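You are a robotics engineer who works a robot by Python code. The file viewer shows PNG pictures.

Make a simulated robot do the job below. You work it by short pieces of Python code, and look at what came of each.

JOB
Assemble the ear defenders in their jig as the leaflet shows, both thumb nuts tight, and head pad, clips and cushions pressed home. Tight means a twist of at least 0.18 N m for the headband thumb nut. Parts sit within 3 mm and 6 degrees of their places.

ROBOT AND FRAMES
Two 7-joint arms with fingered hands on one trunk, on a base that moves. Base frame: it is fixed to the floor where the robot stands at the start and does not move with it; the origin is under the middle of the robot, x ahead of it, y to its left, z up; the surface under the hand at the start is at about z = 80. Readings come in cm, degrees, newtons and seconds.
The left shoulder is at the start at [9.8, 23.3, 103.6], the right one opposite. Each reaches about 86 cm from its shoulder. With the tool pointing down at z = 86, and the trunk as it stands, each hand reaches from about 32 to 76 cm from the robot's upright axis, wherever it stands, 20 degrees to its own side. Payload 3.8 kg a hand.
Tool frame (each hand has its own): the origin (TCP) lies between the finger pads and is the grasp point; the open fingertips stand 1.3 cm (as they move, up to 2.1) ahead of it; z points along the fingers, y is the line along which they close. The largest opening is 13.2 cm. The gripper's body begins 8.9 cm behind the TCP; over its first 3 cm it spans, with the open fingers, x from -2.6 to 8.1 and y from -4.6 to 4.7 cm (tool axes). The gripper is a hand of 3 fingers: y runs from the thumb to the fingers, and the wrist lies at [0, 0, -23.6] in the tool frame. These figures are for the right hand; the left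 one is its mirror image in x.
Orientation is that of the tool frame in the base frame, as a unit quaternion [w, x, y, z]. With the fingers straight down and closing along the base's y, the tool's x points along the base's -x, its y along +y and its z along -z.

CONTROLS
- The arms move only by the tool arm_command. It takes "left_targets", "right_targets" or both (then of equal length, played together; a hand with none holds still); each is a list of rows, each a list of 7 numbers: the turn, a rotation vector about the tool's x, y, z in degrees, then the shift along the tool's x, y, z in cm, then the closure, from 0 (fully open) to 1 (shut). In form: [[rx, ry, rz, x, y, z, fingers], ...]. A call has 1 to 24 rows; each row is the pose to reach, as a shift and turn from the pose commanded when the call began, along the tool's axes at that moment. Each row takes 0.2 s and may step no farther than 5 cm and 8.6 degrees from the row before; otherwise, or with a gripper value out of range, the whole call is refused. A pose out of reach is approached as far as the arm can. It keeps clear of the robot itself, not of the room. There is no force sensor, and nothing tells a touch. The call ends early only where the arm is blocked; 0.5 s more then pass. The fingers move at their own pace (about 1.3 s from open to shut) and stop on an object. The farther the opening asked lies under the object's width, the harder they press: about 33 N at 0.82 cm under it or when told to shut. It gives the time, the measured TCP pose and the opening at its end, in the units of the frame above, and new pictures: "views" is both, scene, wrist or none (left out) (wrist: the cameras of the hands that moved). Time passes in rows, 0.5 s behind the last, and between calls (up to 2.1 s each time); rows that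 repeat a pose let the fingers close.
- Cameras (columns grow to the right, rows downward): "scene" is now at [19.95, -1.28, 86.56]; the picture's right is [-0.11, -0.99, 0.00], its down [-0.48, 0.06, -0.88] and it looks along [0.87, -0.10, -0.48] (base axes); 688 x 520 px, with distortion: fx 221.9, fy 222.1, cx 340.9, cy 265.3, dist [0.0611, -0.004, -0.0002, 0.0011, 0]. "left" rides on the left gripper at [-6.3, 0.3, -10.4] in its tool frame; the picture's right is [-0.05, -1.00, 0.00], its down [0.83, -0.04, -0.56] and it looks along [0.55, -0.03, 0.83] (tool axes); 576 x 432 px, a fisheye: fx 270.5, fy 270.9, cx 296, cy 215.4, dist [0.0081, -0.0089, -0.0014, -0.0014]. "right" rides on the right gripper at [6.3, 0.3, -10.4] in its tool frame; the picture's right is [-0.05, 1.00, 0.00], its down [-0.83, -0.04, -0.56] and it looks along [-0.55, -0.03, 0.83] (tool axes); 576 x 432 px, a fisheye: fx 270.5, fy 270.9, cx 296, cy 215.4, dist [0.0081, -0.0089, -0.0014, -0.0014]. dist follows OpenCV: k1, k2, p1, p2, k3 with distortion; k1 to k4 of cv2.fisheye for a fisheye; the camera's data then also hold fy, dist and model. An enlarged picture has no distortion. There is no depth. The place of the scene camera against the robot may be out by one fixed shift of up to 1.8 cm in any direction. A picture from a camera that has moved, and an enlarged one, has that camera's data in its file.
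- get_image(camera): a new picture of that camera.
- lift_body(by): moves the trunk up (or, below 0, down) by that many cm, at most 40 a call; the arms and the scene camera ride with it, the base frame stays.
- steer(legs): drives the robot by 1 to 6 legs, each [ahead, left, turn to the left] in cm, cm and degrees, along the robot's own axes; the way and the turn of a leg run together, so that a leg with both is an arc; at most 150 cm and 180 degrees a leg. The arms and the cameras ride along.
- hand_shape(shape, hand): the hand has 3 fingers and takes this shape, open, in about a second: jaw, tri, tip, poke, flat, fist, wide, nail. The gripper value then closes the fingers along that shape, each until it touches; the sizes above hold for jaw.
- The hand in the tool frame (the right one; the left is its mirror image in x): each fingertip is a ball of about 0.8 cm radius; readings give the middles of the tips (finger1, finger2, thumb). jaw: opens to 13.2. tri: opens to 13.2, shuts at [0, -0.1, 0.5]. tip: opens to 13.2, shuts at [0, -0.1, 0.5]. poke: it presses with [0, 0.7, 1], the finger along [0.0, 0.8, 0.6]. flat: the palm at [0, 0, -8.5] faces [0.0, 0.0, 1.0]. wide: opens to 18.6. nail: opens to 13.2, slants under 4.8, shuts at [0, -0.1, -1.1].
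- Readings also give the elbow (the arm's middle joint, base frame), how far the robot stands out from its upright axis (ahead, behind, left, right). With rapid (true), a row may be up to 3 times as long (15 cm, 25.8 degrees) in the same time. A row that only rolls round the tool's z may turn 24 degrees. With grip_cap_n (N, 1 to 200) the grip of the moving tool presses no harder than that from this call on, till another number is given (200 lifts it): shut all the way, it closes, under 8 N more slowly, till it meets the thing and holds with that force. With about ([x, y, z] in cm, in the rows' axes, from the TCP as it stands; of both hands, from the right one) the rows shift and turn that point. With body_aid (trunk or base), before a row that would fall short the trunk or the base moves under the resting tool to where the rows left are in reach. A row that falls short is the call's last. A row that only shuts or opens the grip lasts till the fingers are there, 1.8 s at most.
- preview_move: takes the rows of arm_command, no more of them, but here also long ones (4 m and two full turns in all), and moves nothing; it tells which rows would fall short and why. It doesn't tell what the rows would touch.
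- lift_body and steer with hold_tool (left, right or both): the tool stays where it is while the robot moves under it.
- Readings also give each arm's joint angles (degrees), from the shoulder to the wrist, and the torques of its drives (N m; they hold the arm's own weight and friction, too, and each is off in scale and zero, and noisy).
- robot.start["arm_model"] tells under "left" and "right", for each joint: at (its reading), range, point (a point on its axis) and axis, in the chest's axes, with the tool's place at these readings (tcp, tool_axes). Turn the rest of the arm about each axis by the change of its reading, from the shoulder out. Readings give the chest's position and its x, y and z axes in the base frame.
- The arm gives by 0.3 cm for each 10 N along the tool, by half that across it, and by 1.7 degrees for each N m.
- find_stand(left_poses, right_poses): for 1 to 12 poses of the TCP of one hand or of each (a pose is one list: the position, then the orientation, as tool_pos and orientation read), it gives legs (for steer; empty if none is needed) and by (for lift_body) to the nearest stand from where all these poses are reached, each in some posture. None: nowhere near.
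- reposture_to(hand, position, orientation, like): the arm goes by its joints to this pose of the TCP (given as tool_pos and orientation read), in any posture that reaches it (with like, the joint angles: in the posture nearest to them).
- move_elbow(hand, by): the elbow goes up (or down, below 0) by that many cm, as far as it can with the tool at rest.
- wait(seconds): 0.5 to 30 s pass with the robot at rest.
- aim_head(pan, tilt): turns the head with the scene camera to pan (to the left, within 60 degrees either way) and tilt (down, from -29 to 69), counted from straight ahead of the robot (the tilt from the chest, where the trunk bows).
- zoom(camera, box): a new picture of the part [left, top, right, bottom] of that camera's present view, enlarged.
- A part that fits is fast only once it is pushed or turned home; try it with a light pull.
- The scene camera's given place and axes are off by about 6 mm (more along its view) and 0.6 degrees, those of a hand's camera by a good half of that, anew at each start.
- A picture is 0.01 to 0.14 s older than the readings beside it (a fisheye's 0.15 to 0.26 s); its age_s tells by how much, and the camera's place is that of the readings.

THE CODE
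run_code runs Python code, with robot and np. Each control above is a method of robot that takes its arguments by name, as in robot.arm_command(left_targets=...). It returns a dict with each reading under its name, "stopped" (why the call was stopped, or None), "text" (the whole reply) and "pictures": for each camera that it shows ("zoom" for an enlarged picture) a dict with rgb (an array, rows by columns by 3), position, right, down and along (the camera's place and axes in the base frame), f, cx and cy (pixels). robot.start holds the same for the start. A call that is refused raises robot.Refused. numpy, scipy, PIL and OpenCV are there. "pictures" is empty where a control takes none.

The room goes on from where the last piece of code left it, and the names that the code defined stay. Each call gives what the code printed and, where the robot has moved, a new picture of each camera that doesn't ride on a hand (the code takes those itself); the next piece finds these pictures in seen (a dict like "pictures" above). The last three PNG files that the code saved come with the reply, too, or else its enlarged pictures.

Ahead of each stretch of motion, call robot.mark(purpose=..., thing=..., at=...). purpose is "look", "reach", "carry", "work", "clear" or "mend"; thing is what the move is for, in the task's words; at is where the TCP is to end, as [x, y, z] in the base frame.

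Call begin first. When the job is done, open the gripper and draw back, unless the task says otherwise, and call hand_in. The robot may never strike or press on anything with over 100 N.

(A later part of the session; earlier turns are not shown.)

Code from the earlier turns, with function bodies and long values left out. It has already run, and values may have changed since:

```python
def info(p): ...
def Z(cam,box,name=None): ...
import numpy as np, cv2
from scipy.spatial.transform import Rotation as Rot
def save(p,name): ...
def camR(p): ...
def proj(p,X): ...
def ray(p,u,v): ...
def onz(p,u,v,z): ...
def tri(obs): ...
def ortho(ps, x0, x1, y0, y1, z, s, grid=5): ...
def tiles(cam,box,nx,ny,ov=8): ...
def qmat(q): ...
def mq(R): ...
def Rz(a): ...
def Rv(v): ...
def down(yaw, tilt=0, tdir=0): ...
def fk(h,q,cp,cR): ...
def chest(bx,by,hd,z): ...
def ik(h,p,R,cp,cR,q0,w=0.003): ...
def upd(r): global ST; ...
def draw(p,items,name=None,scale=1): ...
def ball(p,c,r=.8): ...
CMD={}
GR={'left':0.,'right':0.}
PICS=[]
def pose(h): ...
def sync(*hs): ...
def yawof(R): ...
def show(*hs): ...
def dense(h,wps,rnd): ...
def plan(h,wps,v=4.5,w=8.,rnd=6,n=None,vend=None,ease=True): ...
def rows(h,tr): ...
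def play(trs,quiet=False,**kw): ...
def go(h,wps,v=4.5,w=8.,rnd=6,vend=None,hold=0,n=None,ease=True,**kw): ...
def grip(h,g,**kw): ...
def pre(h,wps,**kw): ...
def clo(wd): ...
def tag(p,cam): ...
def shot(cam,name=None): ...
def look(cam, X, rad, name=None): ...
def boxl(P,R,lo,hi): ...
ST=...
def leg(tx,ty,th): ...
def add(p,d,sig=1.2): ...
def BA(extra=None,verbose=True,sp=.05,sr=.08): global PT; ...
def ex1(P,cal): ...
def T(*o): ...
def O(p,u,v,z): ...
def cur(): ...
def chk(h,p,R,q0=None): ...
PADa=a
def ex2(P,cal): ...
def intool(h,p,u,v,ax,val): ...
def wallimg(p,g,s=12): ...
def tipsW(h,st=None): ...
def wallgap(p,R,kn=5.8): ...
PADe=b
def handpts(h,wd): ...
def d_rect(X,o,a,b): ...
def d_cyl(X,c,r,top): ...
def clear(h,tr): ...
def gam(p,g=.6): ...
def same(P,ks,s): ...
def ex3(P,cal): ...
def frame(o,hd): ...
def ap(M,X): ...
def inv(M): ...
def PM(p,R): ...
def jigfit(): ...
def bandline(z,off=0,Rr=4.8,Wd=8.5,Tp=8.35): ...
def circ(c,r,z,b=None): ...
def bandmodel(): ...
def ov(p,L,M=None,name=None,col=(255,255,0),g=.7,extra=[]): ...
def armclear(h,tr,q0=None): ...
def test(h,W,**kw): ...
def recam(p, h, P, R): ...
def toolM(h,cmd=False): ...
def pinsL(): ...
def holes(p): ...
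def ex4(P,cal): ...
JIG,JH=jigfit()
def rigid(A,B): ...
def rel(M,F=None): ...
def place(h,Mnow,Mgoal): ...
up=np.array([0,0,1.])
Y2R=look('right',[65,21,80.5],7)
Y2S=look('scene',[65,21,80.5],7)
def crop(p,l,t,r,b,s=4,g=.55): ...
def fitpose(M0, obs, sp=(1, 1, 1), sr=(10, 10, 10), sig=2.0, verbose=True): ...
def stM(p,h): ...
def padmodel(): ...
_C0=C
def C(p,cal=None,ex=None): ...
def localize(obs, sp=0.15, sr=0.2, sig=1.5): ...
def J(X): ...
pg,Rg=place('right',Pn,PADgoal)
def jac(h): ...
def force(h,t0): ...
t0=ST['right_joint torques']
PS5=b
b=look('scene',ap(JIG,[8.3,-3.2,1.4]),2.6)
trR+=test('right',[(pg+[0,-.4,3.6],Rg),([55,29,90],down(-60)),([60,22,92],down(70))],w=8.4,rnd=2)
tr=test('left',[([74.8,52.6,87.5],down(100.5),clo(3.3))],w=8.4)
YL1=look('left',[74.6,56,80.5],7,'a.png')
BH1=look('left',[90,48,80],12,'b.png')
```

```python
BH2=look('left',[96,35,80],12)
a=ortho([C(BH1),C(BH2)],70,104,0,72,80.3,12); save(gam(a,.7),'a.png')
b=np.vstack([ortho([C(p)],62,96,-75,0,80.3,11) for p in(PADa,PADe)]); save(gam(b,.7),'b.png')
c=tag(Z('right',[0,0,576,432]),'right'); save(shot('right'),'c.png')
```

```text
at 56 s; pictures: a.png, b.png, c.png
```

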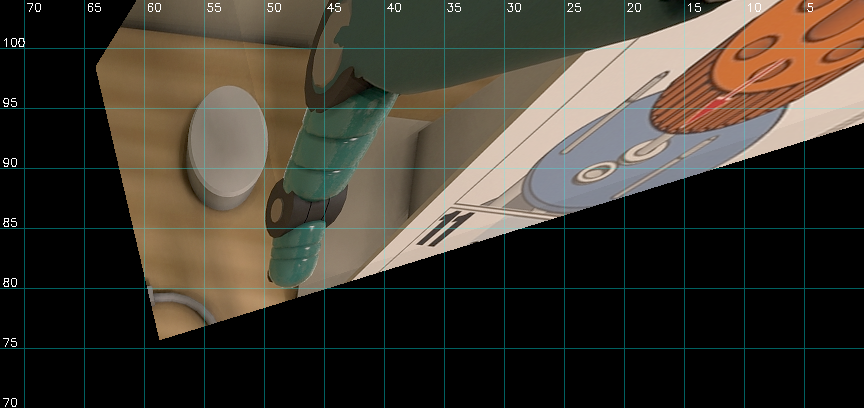

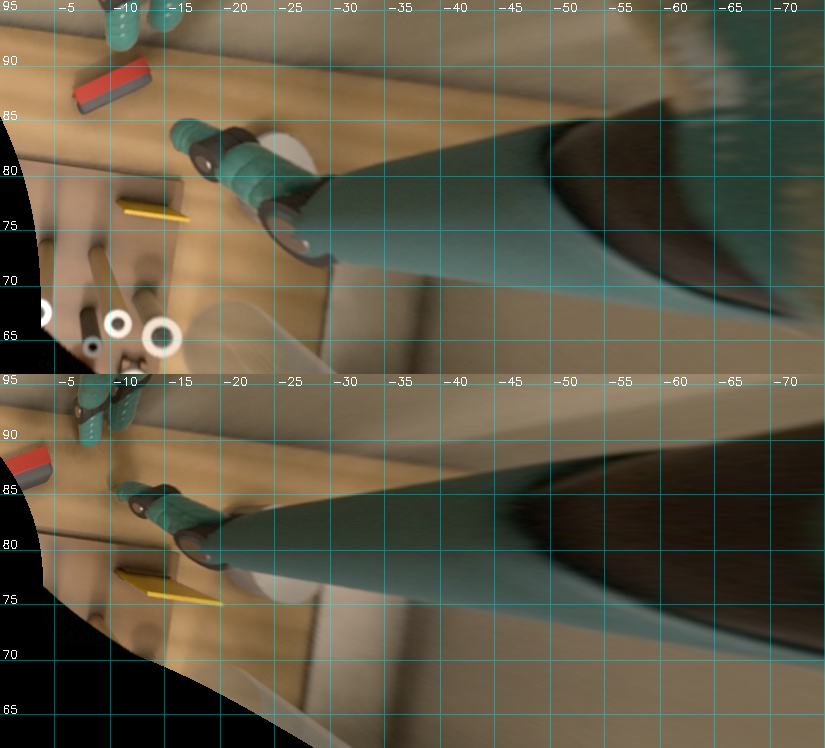

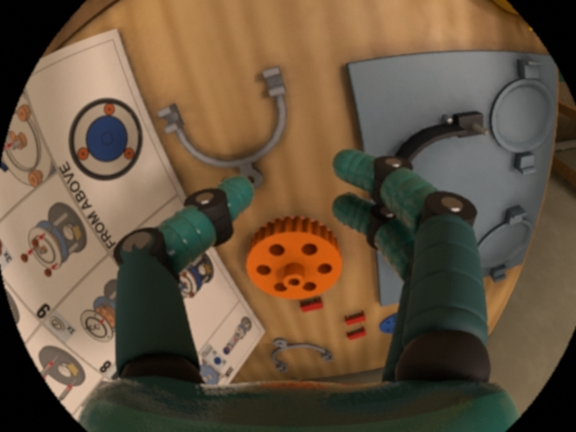

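```python
def orthoF(ps,M,x0,x1,y0,y1,z,s,grid=1,g=.7):
    # top view in the frame M
    qs=[]
    for p in (ps if isinstance(ps,list) else [ps]):
        c=dict(C(p)); Mi=inv(M); c['position']=ap(Mi,c['position'])
        for k in('right','down','along'): c[k]=Mi[:3,:3]@np.array(c[k])
        c['rgb']=gam(p,g); qs.append(c)
    return ortho(qs,x0,x1,y0,y1,z,s,grid)
eye=onz(C(YL1),263.5,480,80.55); print(eye)
sa=onz(C(YL1),105,170,80.55); sb=onz(C(YL1),470,209,80.55); print(sa,sb,np.linalg.norm(sa-sb))
d=eye-(sa+sb)/2; print(np.linalg.norm(d),np.degrees(np.arctan2(d[1],d[0])),np.degrees(np.arctan2((sb-sa)[1],(sb-sa)[0]))-90)
Y1=frame([eye[0],eye[1],80.04],np.degrees(np.arctan2((sb-sa)[1],(sb-sa)[0]))-90)
save(orthoF(YL1,Y1,-10,2,-6.5,6.5,.4,55),'a.png')
f=look('left',pose('left')[0]+[0,0,1],4.5); draw(C(f),[(ball(C(f),t),(255,255,0)) for t in tipsW('left')],'b.png')
s=look('scene',pose('left')[0]+[0,0,1],3); P_,R_=pose('left')
ov(s,[ball(C(s),t) for t in tipsW('left')]+[np.array([P_+R_@[x,2.6,0] for x in(-2,2)])],None,'c.png')
```

```text
[75.47968947 51.87628561 80.55      ]
[69.73216265 58.94488675 80.55      ] [78.99896848 60.30860153 80.55      ] 9.366611355591695
7.83012639793176 -81.81980275370202 -81.62836924783224
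at 56 s; pictures: a.png, b.png, c.png
```

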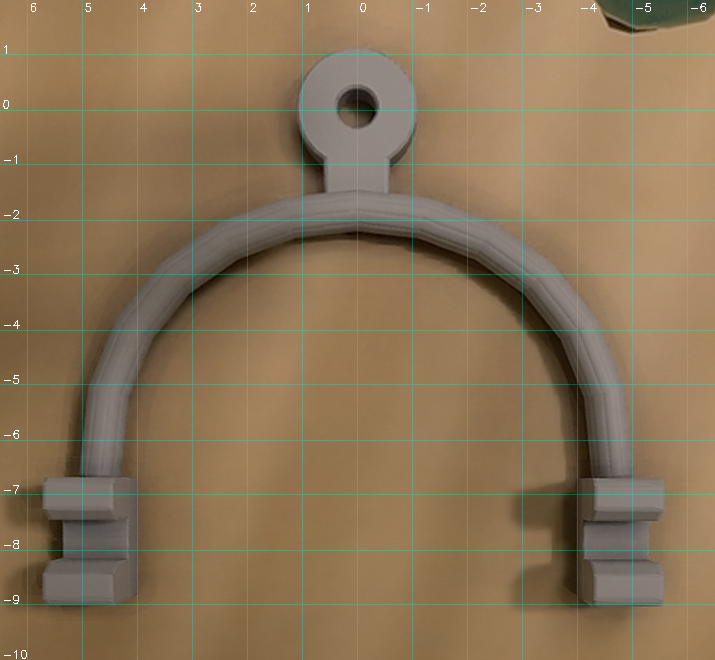

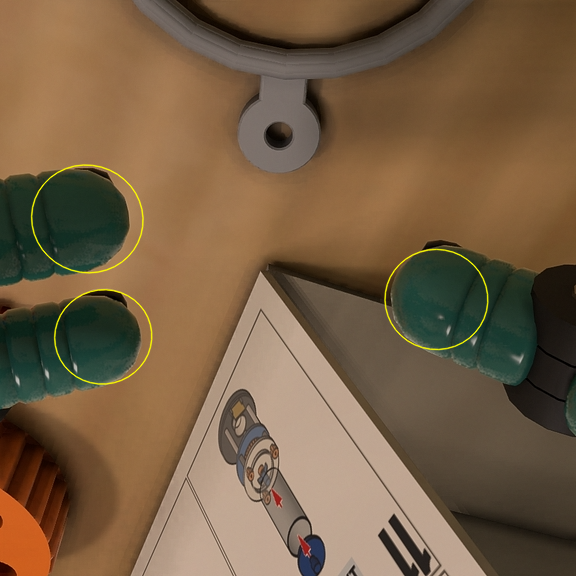

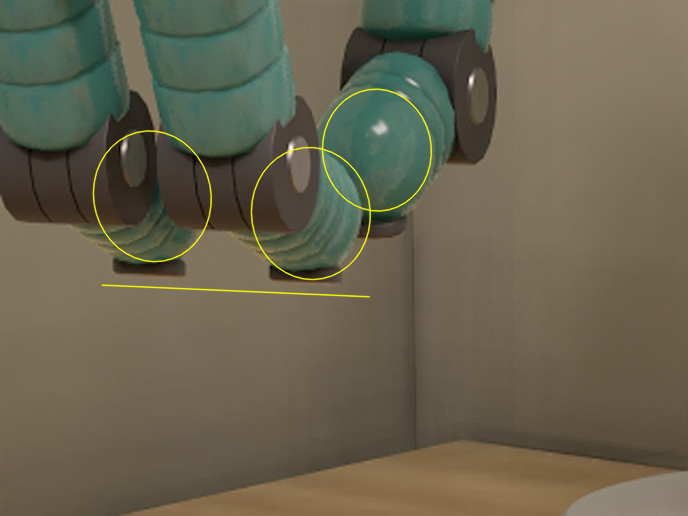

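```python
MOUNT={}
for h in('left','right'):
    seen_t={}
    for p in PICS:
        if p['cam']==h and h+'_tool_pos' in p['st']: seen_t[p['st']['t']]=inv(stM(p,h))@PM(np.array(p['position']),Rot.from_matrix(camR(p).T).as_matrix())
    Ms=list(seen_t.values()); t=np.array([M[:3,3] for M in Ms]); Rm=Rot.from_matrix([M[:3,:3] for M in Ms]); m=Rm.mean()
    print(h,len(Ms),t.mean(0).round(2),t.std(0).round(2),np.degrees((m.inv()*Rm).as_rotvec()).std(0).round(2)); MOUNT[h]=PM(t.mean(0),m.as_matrix())
def tied(p,Tm=None):
    # the picture with its camera placed from the commanded pose
    h=p['cam']; M=(toolM(h,True) if Tm is None else Tm)@MOUNT[h]; q=dict(p); q.update(position=M[:3,3],right=M[:3,0],down=M[:3,1],along=M[:3,2]); return _C0(q)
def yokemodel():
    t=np.radians(np.linspace(-90,90,25)); L=[]
    for r in(4.27,5.0): L.append(np.vstack([[-6.7,-r,.36],np.stack([-6.45+r*np.cos(t),r*np.sin(t),0*t+.36],1),[-6.7,r,.36]]))
    L+=[circ([0,0],1.07,.52),circ([0,0],.38,.52)]
    for s in(1,-1): L+=boxl(np.zeros(3),np.eye(3),[-8.97,4.65*s-.57,0],[-6.7,4.65*s+.57,.55])
    return L
Yt=tied(YL1); eye=onz(Yt,263.5,480,80.55); sa=onz(Yt,105,170,80.55); sb=onz(Yt,470,209,80.55); print(eye)
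Y1H=np.degrees(np.arctan2((sb-sa)[1],(sb-sa)[0]))-90; Y1=frame([eye[0],eye[1],80.04],Y1H)
ph=np.radians(50); gy=ap(Y1,[-6.45+4.58*np.cos(ph),-4.58*np.sin(ph),-.17]); Ry=down(Y1H+40); print(gy,Y1H)
tr=test('left',[(gy+[-.5,1,5],down(Y1H+75),clo(2)),(gy+up*2,Ry),(gy,Ry)],w=8.4,rnd=2)
```

```text
left 10 [ -6.29   0.31 -10.36] [0.06 0.1  0.06] [0.07 0.1  0.06]
right 12 [  6.17   0.32 -10.37] [0.07 0.13 0.07] [0.06 0.08 0.08]
[75.41365757 52.15245393 80.55      ]
[71.41767738 55.09079781 79.87      ] -81.34799051744434
18 rows; clear {'Lleaf': (3.5, 17, [-8.1, 0.0, -8.9])}
arm {} ikerr 0.00 q end [  91.   70.  -77.   61.  -84.   77. -115.] q6/7 range [  77. -115.] [85. 16.] elb [ 43.  60. 110.]
at 56 s; pictures: none, as the robot has not moved
```

```python
robot.mark(purpose='reach',thing='yoke',at=gy.round(1).tolist())
t0=ST['left_joint torques']
play({'left':tr}); force('left',t0); print(ST['left_fingertips'])
YL2=look('left',gy+[1,-1,0],5); YS2=look('scene',gy+[1.5,0,1],6)
ov(YL2,yokemodel(),Y1,'a.png'); ov(YS2,yokemodel(),Y1,'b.png')
```

```text
left [71.52 55.05 79.73] yaw -41.5 z [-0.004 -0.    -1.   ] w 1.91 | off [ 0.1  -0.04 -0.14] [-0.03  0.25 -0.13]
   q [91.4, 69.2, -76.5, 60.5, -83.7, 77.6, -115.3] tq [12.94, 7.62, 6.79, -1.16, -0.18, -0.14, -0.1] elb [42.62, 60.35, 109.67]
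   t 60.0 base [7.7, 17.17, -4.7] chest [11.25, 16.83, 110.58] out [68.2, 28.0, 52.8, 30.5] stopped None
   push on the world ~ [ 0.  0. -0.] N; dtq [-1.73  1.17  0.64 -0.18 -0.02 -0.04  0.11]
[[-1.18, 1.81, -1.05], [1.21, 1.81, -1.12], [0.0, -1.91, -1.16]]
at 60 s; pictures: scene, a.png, b.png
```

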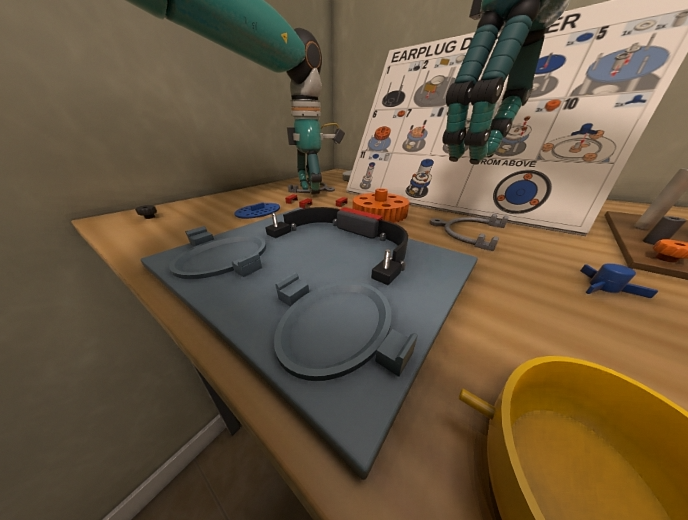

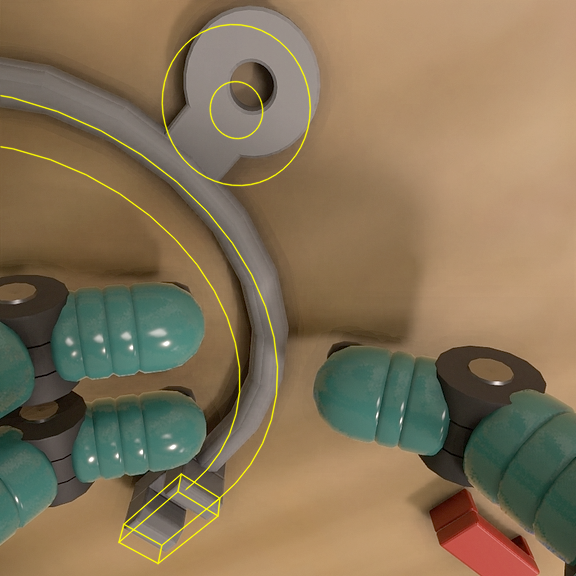

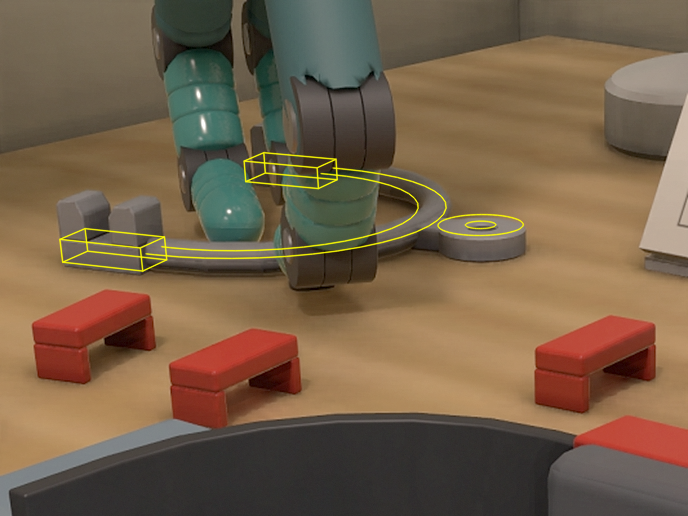

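```python
f0=shot('left')
upd(robot.wait(seconds=.5)); show('left')
f1=shot('left')
YL3=look('left',gy+[1,-1,0],5); YS3=look('scene',gy+[1.5,0,1],3.5)
print(YL2['cx'],YL2['cy'],YL2['f'],YL3['cx'],YL3['cy'],YL3['f'],YL3['position'],YL2['position'])
ov(YL3,yokemodel(),Y1,'a.png'); ov(YS3,yokemodel(),Y1,'b.png',extra=[(ball(C(YS3),t),(255,0,0)) for t in tipsW('left')])
```

```text
left [71.5  55.05 79.77] yaw -41.3 z [-0.003 -0.001 -1.   ] w 1.91 | off [ 0.08 -0.04 -0.1 ] [-0.07  0.15  0.02]
   q [91.4, 69.3, -76.5, 60.6, -83.7, 77.5, -115.1] tq [13.4, 8.12, 6.35, -0.75, -0.09, 0.0, -0.17] elb [42.75, 59.99, 109.89]
   t 60.5 base [7.69, 17.17, -4.7] chest [11.23, 16.83, 110.59] out [68.1, 28.0, 52.8, 30.5] stopped None
276.1 378.6 580.9 274.6 380.3 584.0 [76.61 51.06 89.97] [76.62 51.05 89.93]
at 60 s; pictures: scene, a.png, b.png
```

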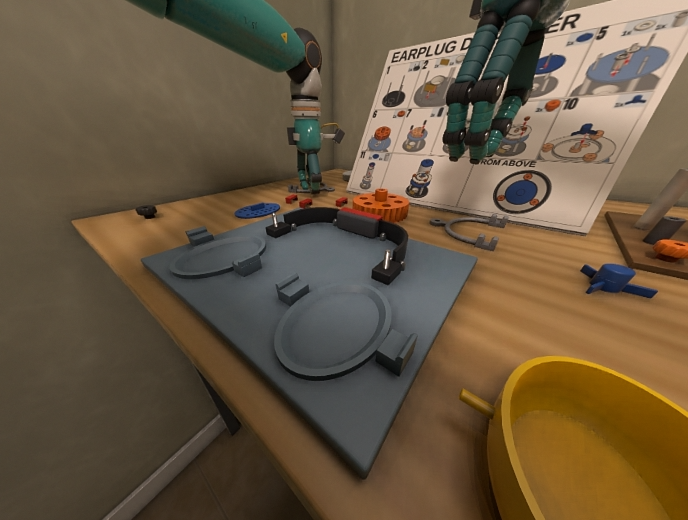

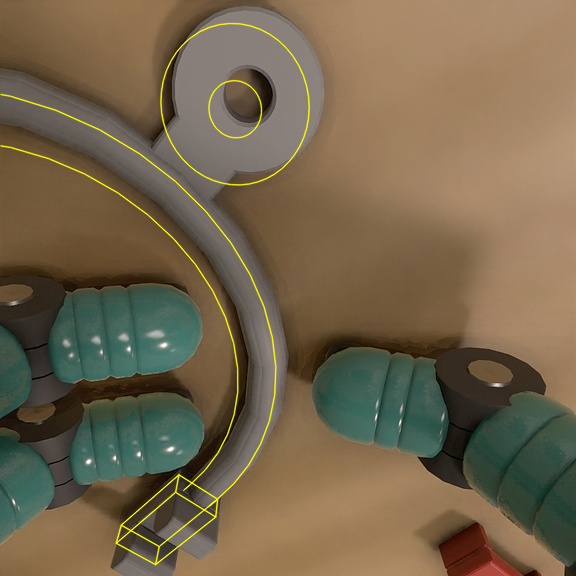

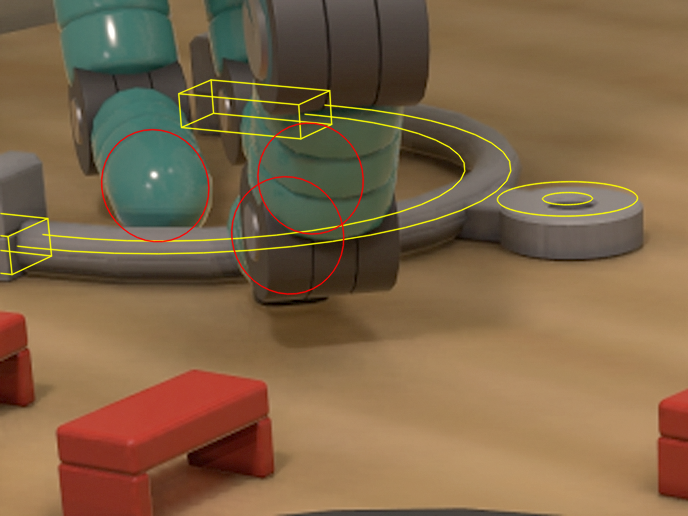

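```python
t0=ST['left_joint torques']
go('left',[(gy-up*.25+Ry[:,1]*-.08,Ry)],v=.3,ease=False,hold=1); force('left',t0)
YS4b=look('scene',gy+[1.5,0,1],3.5); YL4=look('left',gy+[1,-1,0],5)
save(np.hstack([gam(YS3),gam(YS4b)]),'a.png'); save(np.hstack([gam(YL3),gam(YL4)]),'b.png')
```

```text
left [71.44 55.01 79.78] yaw -41.2 z [-0.003 -0.001 -1.   ] w 1.93 | off [ 0.08 -0.02  0.16] [-0.07  0.15  0.13]
   q [91.2, 69.3, -76.5, 60.9, -83.8, 77.3, -114.9] tq [12.32, 6.29, 5.87, -1.1, 0.03, 0.13, -0.22] elb [42.75, 59.99, 109.89]
   t 61.1 base [7.69, 17.17, -4.7] chest [11.22, 16.82, 110.59] out [68.1, 28.0, 52.8, 30.5] stopped None
   push on the world ~ [-1. -0. -2.] N; dtq [-1.08 -1.83 -0.48 -0.35  0.12  0.13 -0.05]
at 61 s; pictures: scene, a.png, b.png
```

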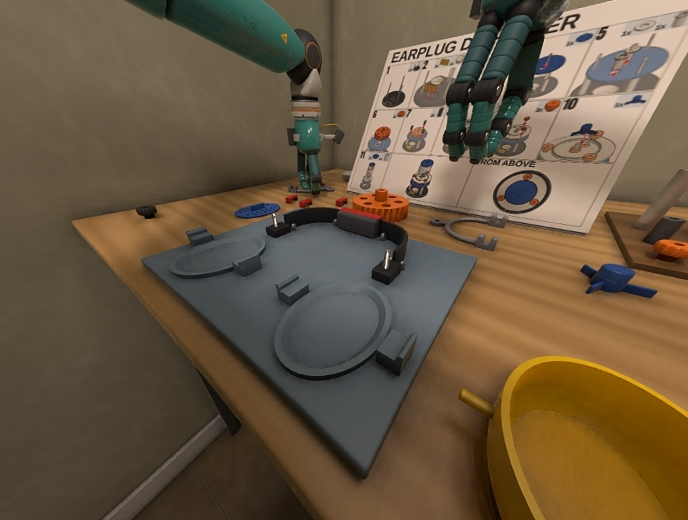

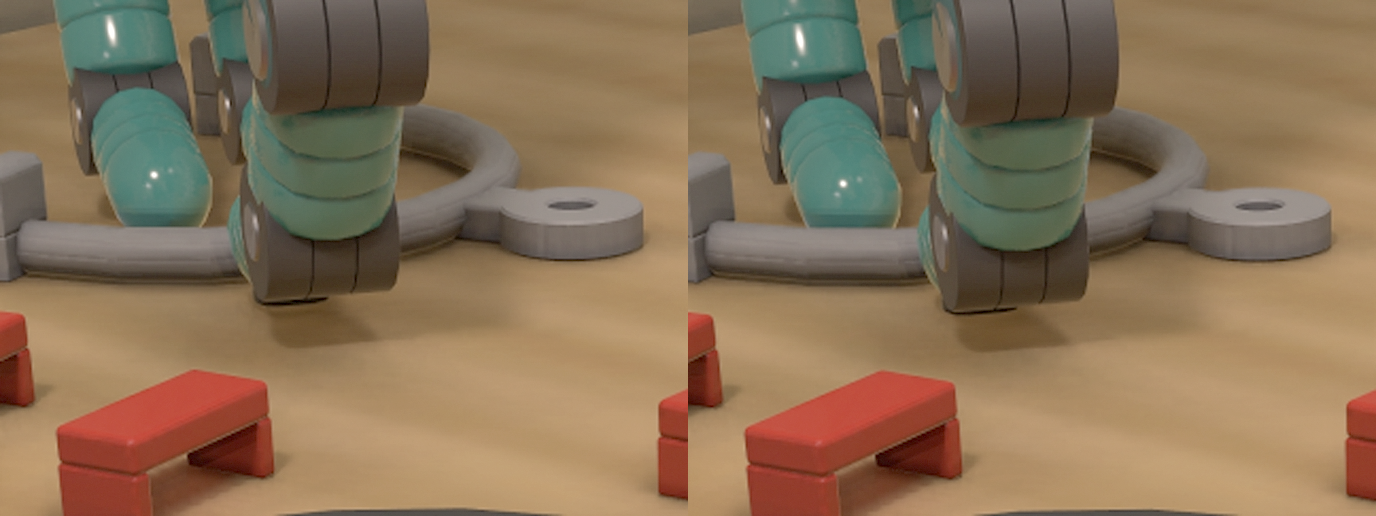

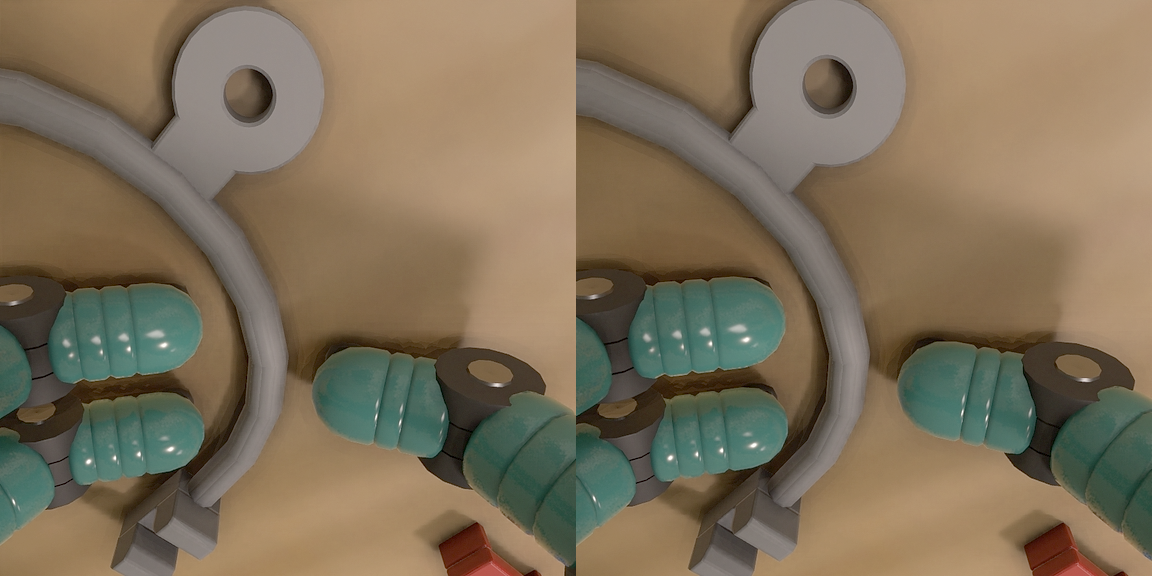

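```python
grip('left',1.0,grip_cap_n=8); print(ST['left_fingertips'])
YL5=look('left',gy+[1,-1,0],5)
robot.mark(purpose='carry',thing='yoke',at=[43.3,40.3,82.1])
p0,Rr=CMD['left']
go('left',[(p0+up*3,Rr)],v=.8,ease=False,hold=1); print(ST['left_fingertips'])
YL6=look('left',pose('left')[0]+[1,-1,0],5); YS6=look('scene',pose('left')[0]+[1.5,0,0],6)
save(np.hstack([gam(YL5),gam(YL6)]),'a.png'); save(gam(YS6),'b.png')
```

```text
left [71.42 55.   79.77] yaw -41.2 z [-0.003 -0.001 -1.   ] w 0.87 | off [ 0.06 -0.03  0.15] [-0.07  0.15  0.13]
   q [91.2, 69.3, -76.5, 60.8, -83.7, 77.3, -114.9] tq [12.26, 6.59, 5.89, -0.75, -0.01, 0.01, -0.17] elb [42.75, 59.99, 109.89]
   t 61.8 base [7.69, 17.17, -4.7] chest [11.21, 16.81, 110.59] out [68.1, 28.0, 52.8, 30.5] stopped None
[[-1.17, 1.07, -1.08], [1.2, 1.1, -1.11], [0.0, -1.33, -1.26]]
left [71.44 54.91 82.6 ] yaw -41.2 z [-0.005 -0.002 -1.   ] w 0.39 | off [ 0.08 -0.12 -0.02] [-0.13  0.3   0.13]
   q [94.6, 70.7, -78.8, 61.9, -81.9, 79.2, -114.6] tq [13.74, 8.09, 7.15, -0.96, -0.13, 0.0, -0.12] elb [42.42, 60.6, 111.58]
   t 63.6 base [7.69, 17.17, -4.7] chest [11.09, 16.85, 110.68] out [68.1, 28.0, 53.0, 30.5] stopped None
[[-1.21, 0.86, -0.97], [1.24, 0.93, -1.02], [0.08, -1.16, -1.24]]
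at 64 s; pictures: scene, a.png, b.png
```

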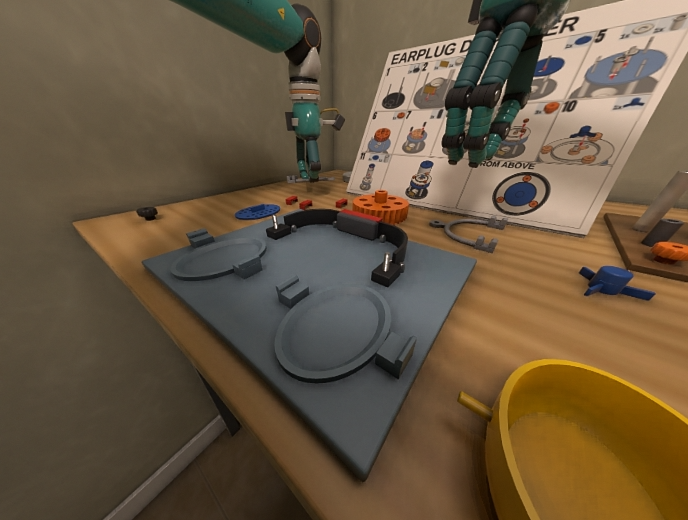

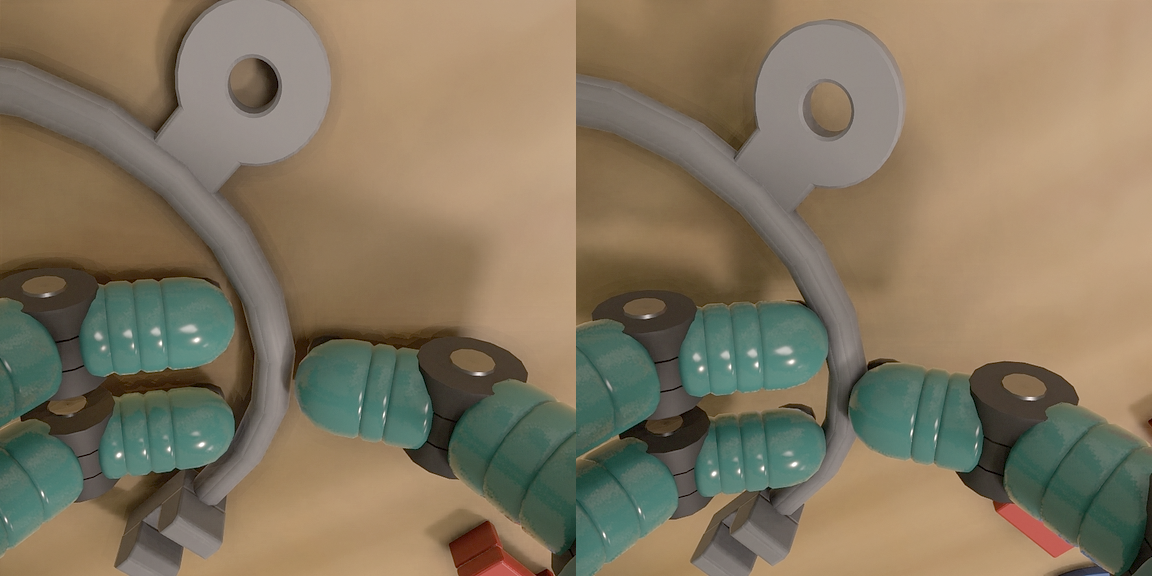

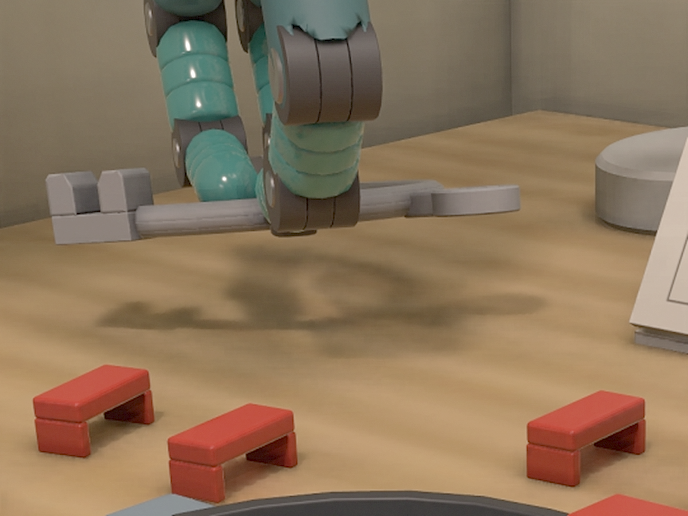

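```python
Yn=PM(up*3,np.eye(3))@Y1
YL7=look('left',ap(Yn,[-4.5,.5,0]),6.5); ov(YL7,yokemodel(),Yn,'a.png')
YL8=look('left',ap(Yn,[-7.8,4.6,-1]),3); YL9=look('left',ap(Yn,[-7.8,-4.6,0.5]),2.2)
save(np.hstack([gam(YL8),gam(YL9)]),'b.png'); save(gam(crop(YL1,50,90,530,290,2,1)),'c.png')
```

```text
at 64 s; pictures: a.png, b.png, c.png
```

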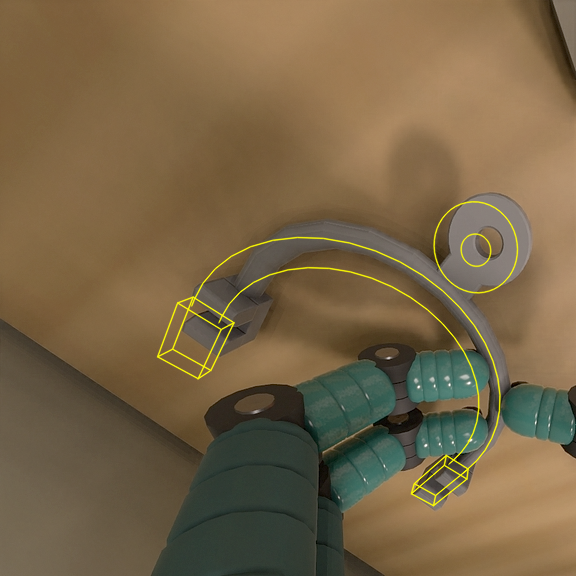

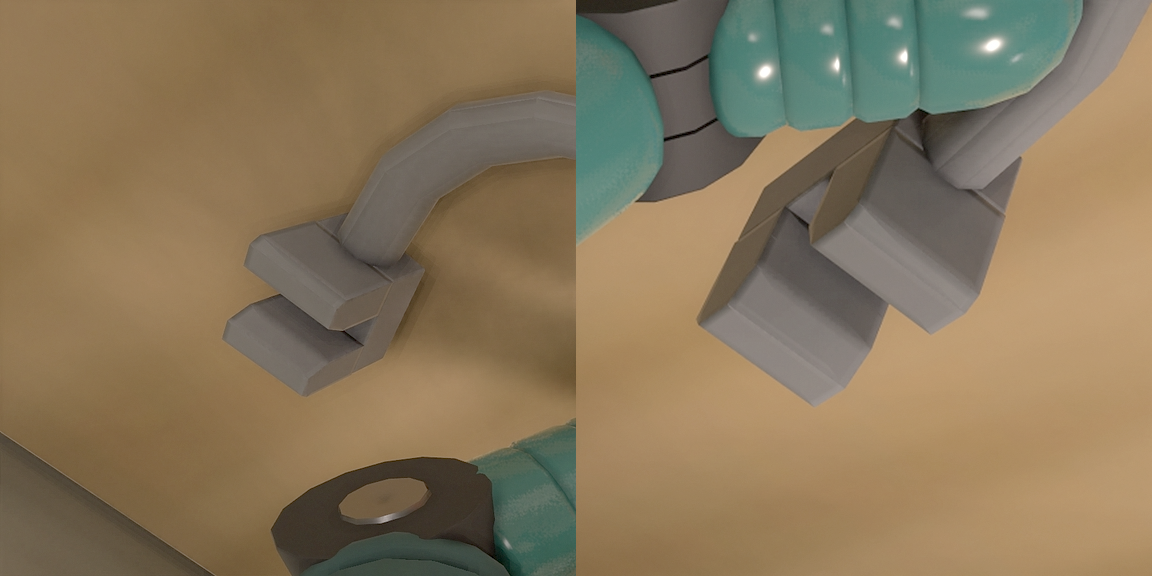

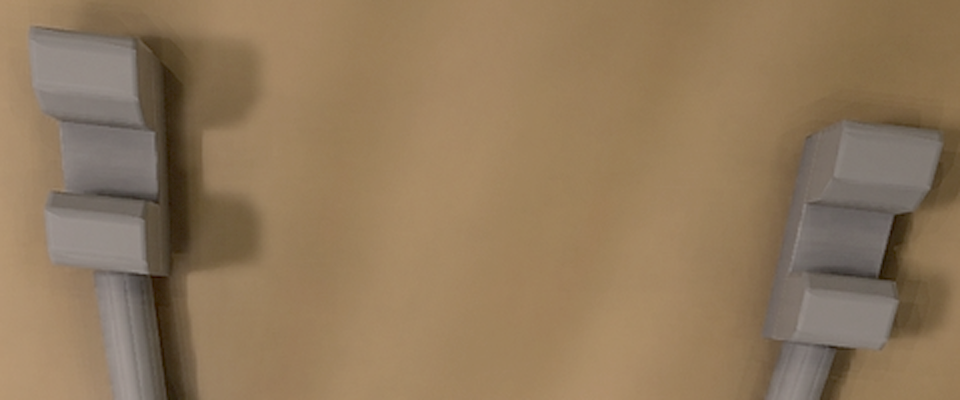

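```python
pts={'nOe':T((Y2R,79,334),(Y2S,346,344)),'nOt':T((Y2R,79,420),(Y2S,446,369)),'fIe':T((Y2R,380,327),(Y2S,416,228)),'fIt':T((Y2R,373,411),(Y2S,500,246))}; print(pts)
e2=onz(C(Y2R),282,12,80.55); b={k:onz(C(Y2R),*uv,80.03) for k,uv in dict(nOe=(79,334),nOt=(79,420),fIe=(380,327),fIt=(373,411)).items()}
d=(b['fIe']+b['fIt']-b['nOe']-b['nOt']); Y2H=np.degrees(np.arctan2(d[1],d[0]))+90; Y2=frame([e2[0],e2[1],80.03],Y2H); print(Y2H,e2,{k:ap(inv(Y2),v).round(2).tolist() for k,v in b.items()})
print('slot line',T((Y2R,84,349),(Y2S,386,331)), 'prong top',T((Y2R,96,402),(Y2S,452,296)),T((Y2R,133,403),(Y2S,474,292)))
def saddle(s):
    L=boxl(np.zeros(3),np.eye(3),[-8.95,4.63*s-.58,0],[-6.7,4.63*s+.58,.55])
    for a,b_ in((-8.95,-8.17),(-7.48,-6.7)): L+=boxl(np.zeros(3),np.eye(3),[a,4.63*s-.58,.55],[b_,4.63*s+.58,1.45])
    return L
_ym=yokemodel()[:4]
def yokemodel(): return _ym+saddle(1)+saddle(-1)
save(np.hstack([ov(crop(Y2R,40,0,480,440,1.3,1),yokemodel(),Y2)[:570],ov(crop(Y2S,320,140,548,368,2.5,1),yokemodel(),Y2)[:570]]),'a.png')
```

```text
{'nOe': (array([59.56, 18.76, 79.93]), [0.06, 0.06]), 'nOt': (array([59.32, 16.61, 79.95]), [0.1, 0.1]), 'fIe': (array([68.81, 17.49, 79.99]), [0.08, 0.08]), 'fIt': (array([68.6 , 15.35, 79.97]), [0.11, 0.11])}
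82.434378207152 [65.64336242 24.77168716 80.55      ] {'nOe': [-6.73, 5.25, 0.0], 'nOt': [-8.85, 5.2, 0.0], 'fIe': [-6.73, -4.09, 0.0], 'fIt': [-8.85, -4.17, 0.0]}
slot line (array([59.42, 18.11, 80.57]), [0.13, 0.13]) prong top (array([59.37, 16.79, 81.64]), [0.19, 0.19]) (array([60.44, 16.44, 81.51]), [0.0, 0.0])
at 64 s; pictures: a.png
```

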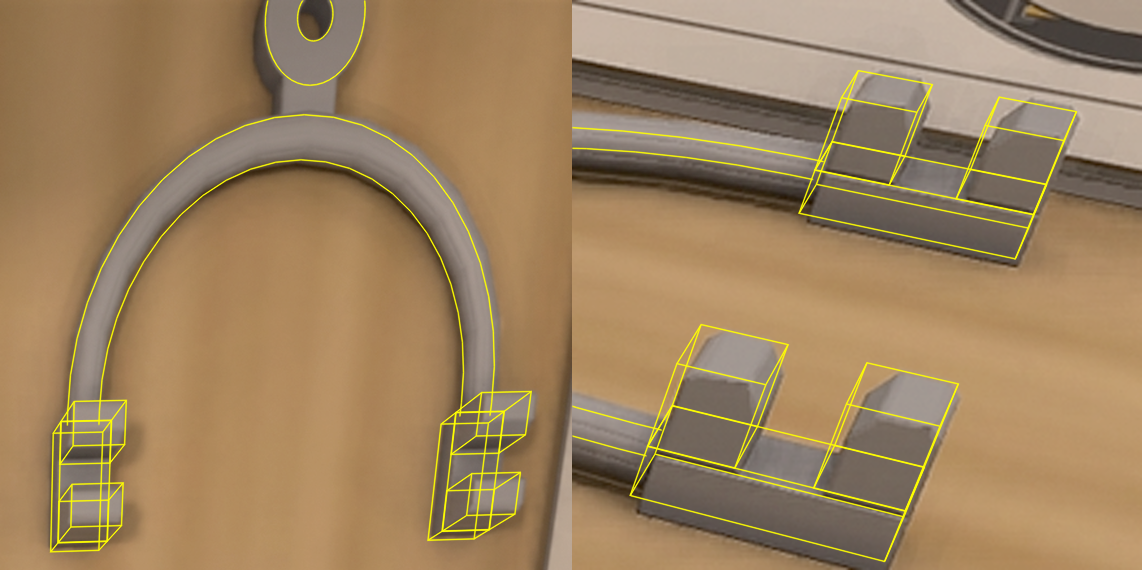

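```python
XA,XB,YI,YO=-8.87,-6.72,4.11,5.23
def saddle(s):
    L=boxl(np.zeros(3),np.eye(3),[XA,4.67*s-.56,0],[XB,4.67*s+.56,.55])
    for a,b_ in((XA,-8.13),(-7.46,XB)): L+=boxl(np.zeros(3),np.eye(3),[a,4.67*s-.56,.55],[b_,4.67*s+.56,1.42])
    return L
obs=[(YL6,[0,0,.52],(255,104)),(YL8,[XB,YI,0],(424,268)),(YL8,[XA,YI,0],(381,358)),(YL8,[XA,YO,1.4],(222,336)),(YL8,[XA,YI,1.4],(304,395)),
(YL9,[XA,-YI,0],(188,188)),(YL9,[XA,-YI,.55],(158,242)),(YL9,[XB,-YO,0],(446,160)),(YL9,[XB,-YO,.55],(429,215)),(YL9,[XA,-YI,1.4],(122,321))]
Yn=fitpose(Yn,obs,sr=(20,20,10),sig=3); print(rel(Yn,Y1))
save(np.hstack([ov(YL7,yokemodel(),Yn)[:516],ov(YS6,yokemodel(),Yn)]),'a.png')
YinT=inv(toolM('left'))@Yn
YGL=JIG@PM([0,8.5,1.06],np.eye(3)); Tg=YGL@inv(YinT); pg,Rg=Tg[:3,3],Tg[:3,:3]; print(pg,yawof(Rg),Rg[:,2],np.degrees(np.arccos(-Rg[2,2])))
print('lowest knuckle over jig',[(pg+Rg@np.array(k))[2]-81.05 for k in([-2,3.3,-.6],[2,3.3,-.6],[0,-3.5,-.7])])
```

```text
fit [ 0.49 -0.21  0.   -7.43 -6.68 -1.1 ] +- [0.02 0.04 0.1  0.27 0.66 0.22] res [1.9 4.8 5.  6.4 4.1 5.5 5.7 3.2 4.3 1.3]
(array([ 0.49, -0.21,  3.  ]), array([-7.43, -6.68, -1.1 ]))
[42.89953564 40.25393358 81.68200817] 33.377650325243465 [-0.09778742  0.13716233 -0.98570995] 9.697794259850177
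lowest knuckle over jig [np.float64(1.766551328016277), np.float64(1.791343572548925), np.float64(0.7328243504715459)]
at 64 s; pictures: a.png
```

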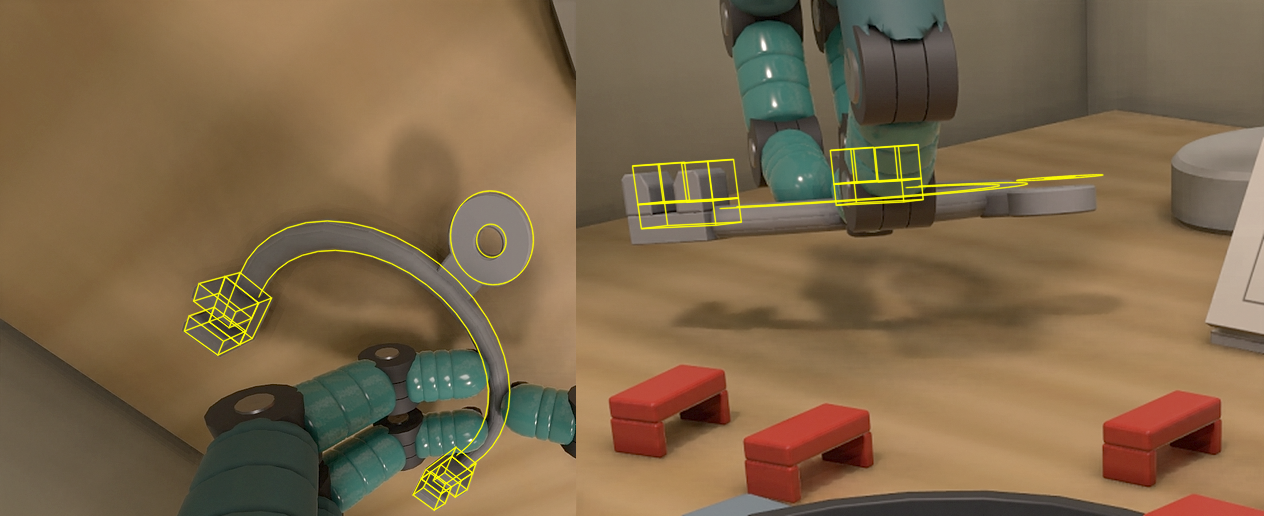

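```python
p0,Rr=CMD['left']
tr=test('left',[(p0+[-2,-1,5.5],Rr),(pg+[2,1,6.3],Rg),(pg+up*2.7,Rg)],v=4,w=7,rnd=4)
play({'left':tr+tr[-1:]*2})
Yn=toolM('left')@YinT
a=look('left',ap(JIG,[0,8.5,3.5]),2.2); b=look('left',ap(JIG,[-4.5,9,3.5]),6.5); s=look('scene',ap(JIG,[-3.5,8.5,2.5]),7)
stud=[(ap(JIG,l),(0,255,255)) for l in bandmodel()[3:]]
save(np.hstack([ov(a,yokemodel(),Yn,extra=stud),ov(b,yokemodel(),Yn,extra=stud)]),'a.png'); ov(s,yokemodel(),Yn,'b.png',extra=stud)
```

```text
15 rows; clear {}
arm {'lwall': (4.1, 8, 2)} ikerr 0.00 q end [ 99.  84. -82. 138. -89.  84.  24.] q6/7 range [  81. -113.] [87. 24.] elb [ 38.  65. 115.]
left [43.13 40.04 84.32] yaw 33.3 z [-0.094  0.134 -0.986] w 0.45 | off [ 0.23 -0.21 -0.06] [-0.19 -0.2  -0.04]
   q [96.0, 83.7, -80.0, 137.2, -89.7, 84.5, 23.5] tq [8.16, 4.9, 6.57, 0.46, 0.11, 0.14, -0.12] elb [37.79, 64.99, 115.0]
   t 67.1 base [7.69, 17.17, -4.7] chest [11.1, 16.8, 110.93] out [58.2, 28.0, 57.2, 30.5] stopped None
at 67 s; pictures: scene, a.png, b.png
```

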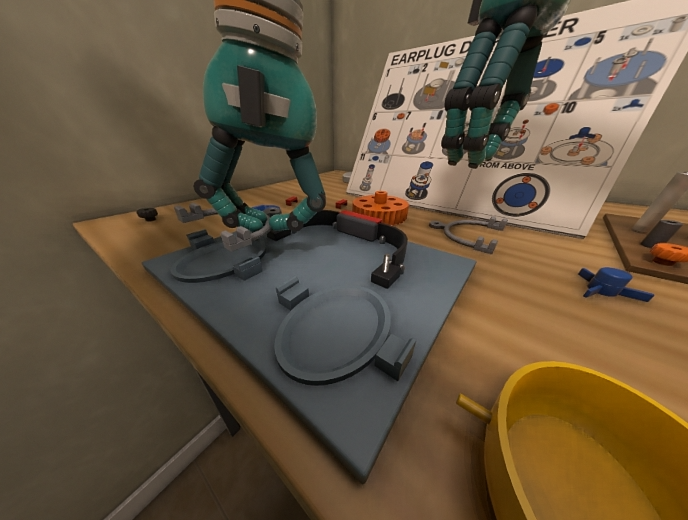

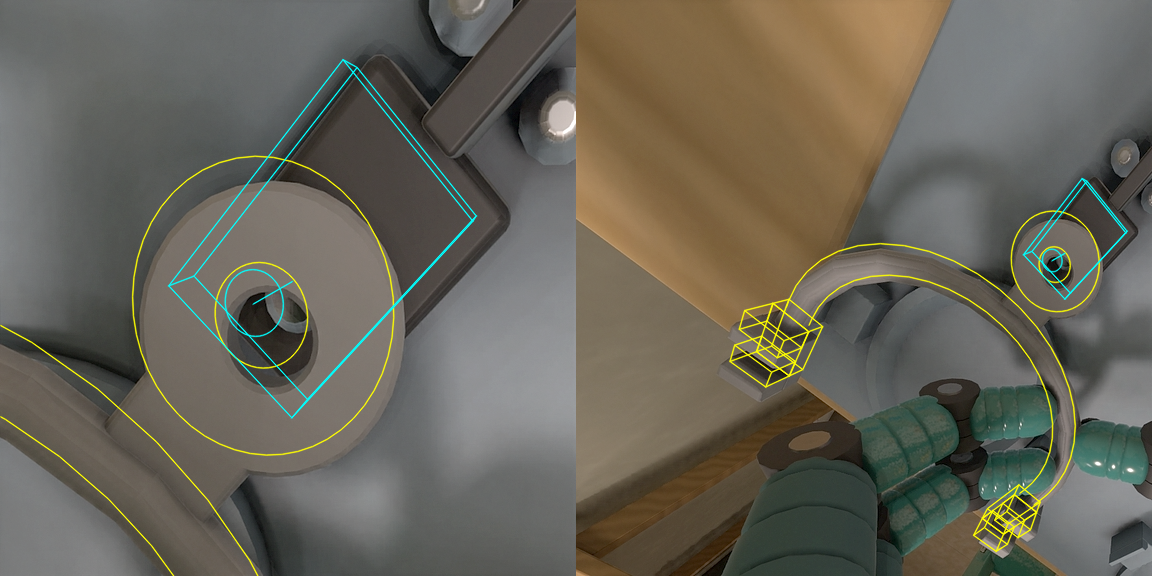

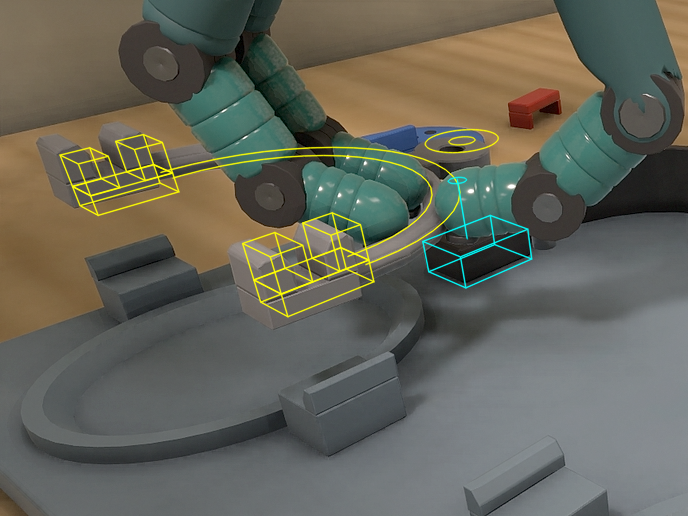

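```python
Ya=a; Yb=b; Ys=s
p1=look('left',ap(JIG,[4,7,1]),5); p2=look('left',ap(Yn,[-7.8,4.67,.5]),2.4); p3=look('left',ap(Yn,[-7.8,-4.67,.5]),2.4)
s1=look('scene',ap(Yn,[-7.8,4.67,-1]),3.3); s2=look('scene',ap(Yn,[-7.8,-4.67,-1]),3.3)
save(np.hstack([gam(p1),gam(p2),gam(p3)]),'a.png'); save(np.hstack([gam(s1),gam(s2)]),'b.png')
```

```text
at 67 s; pictures: a.png, b.png
```

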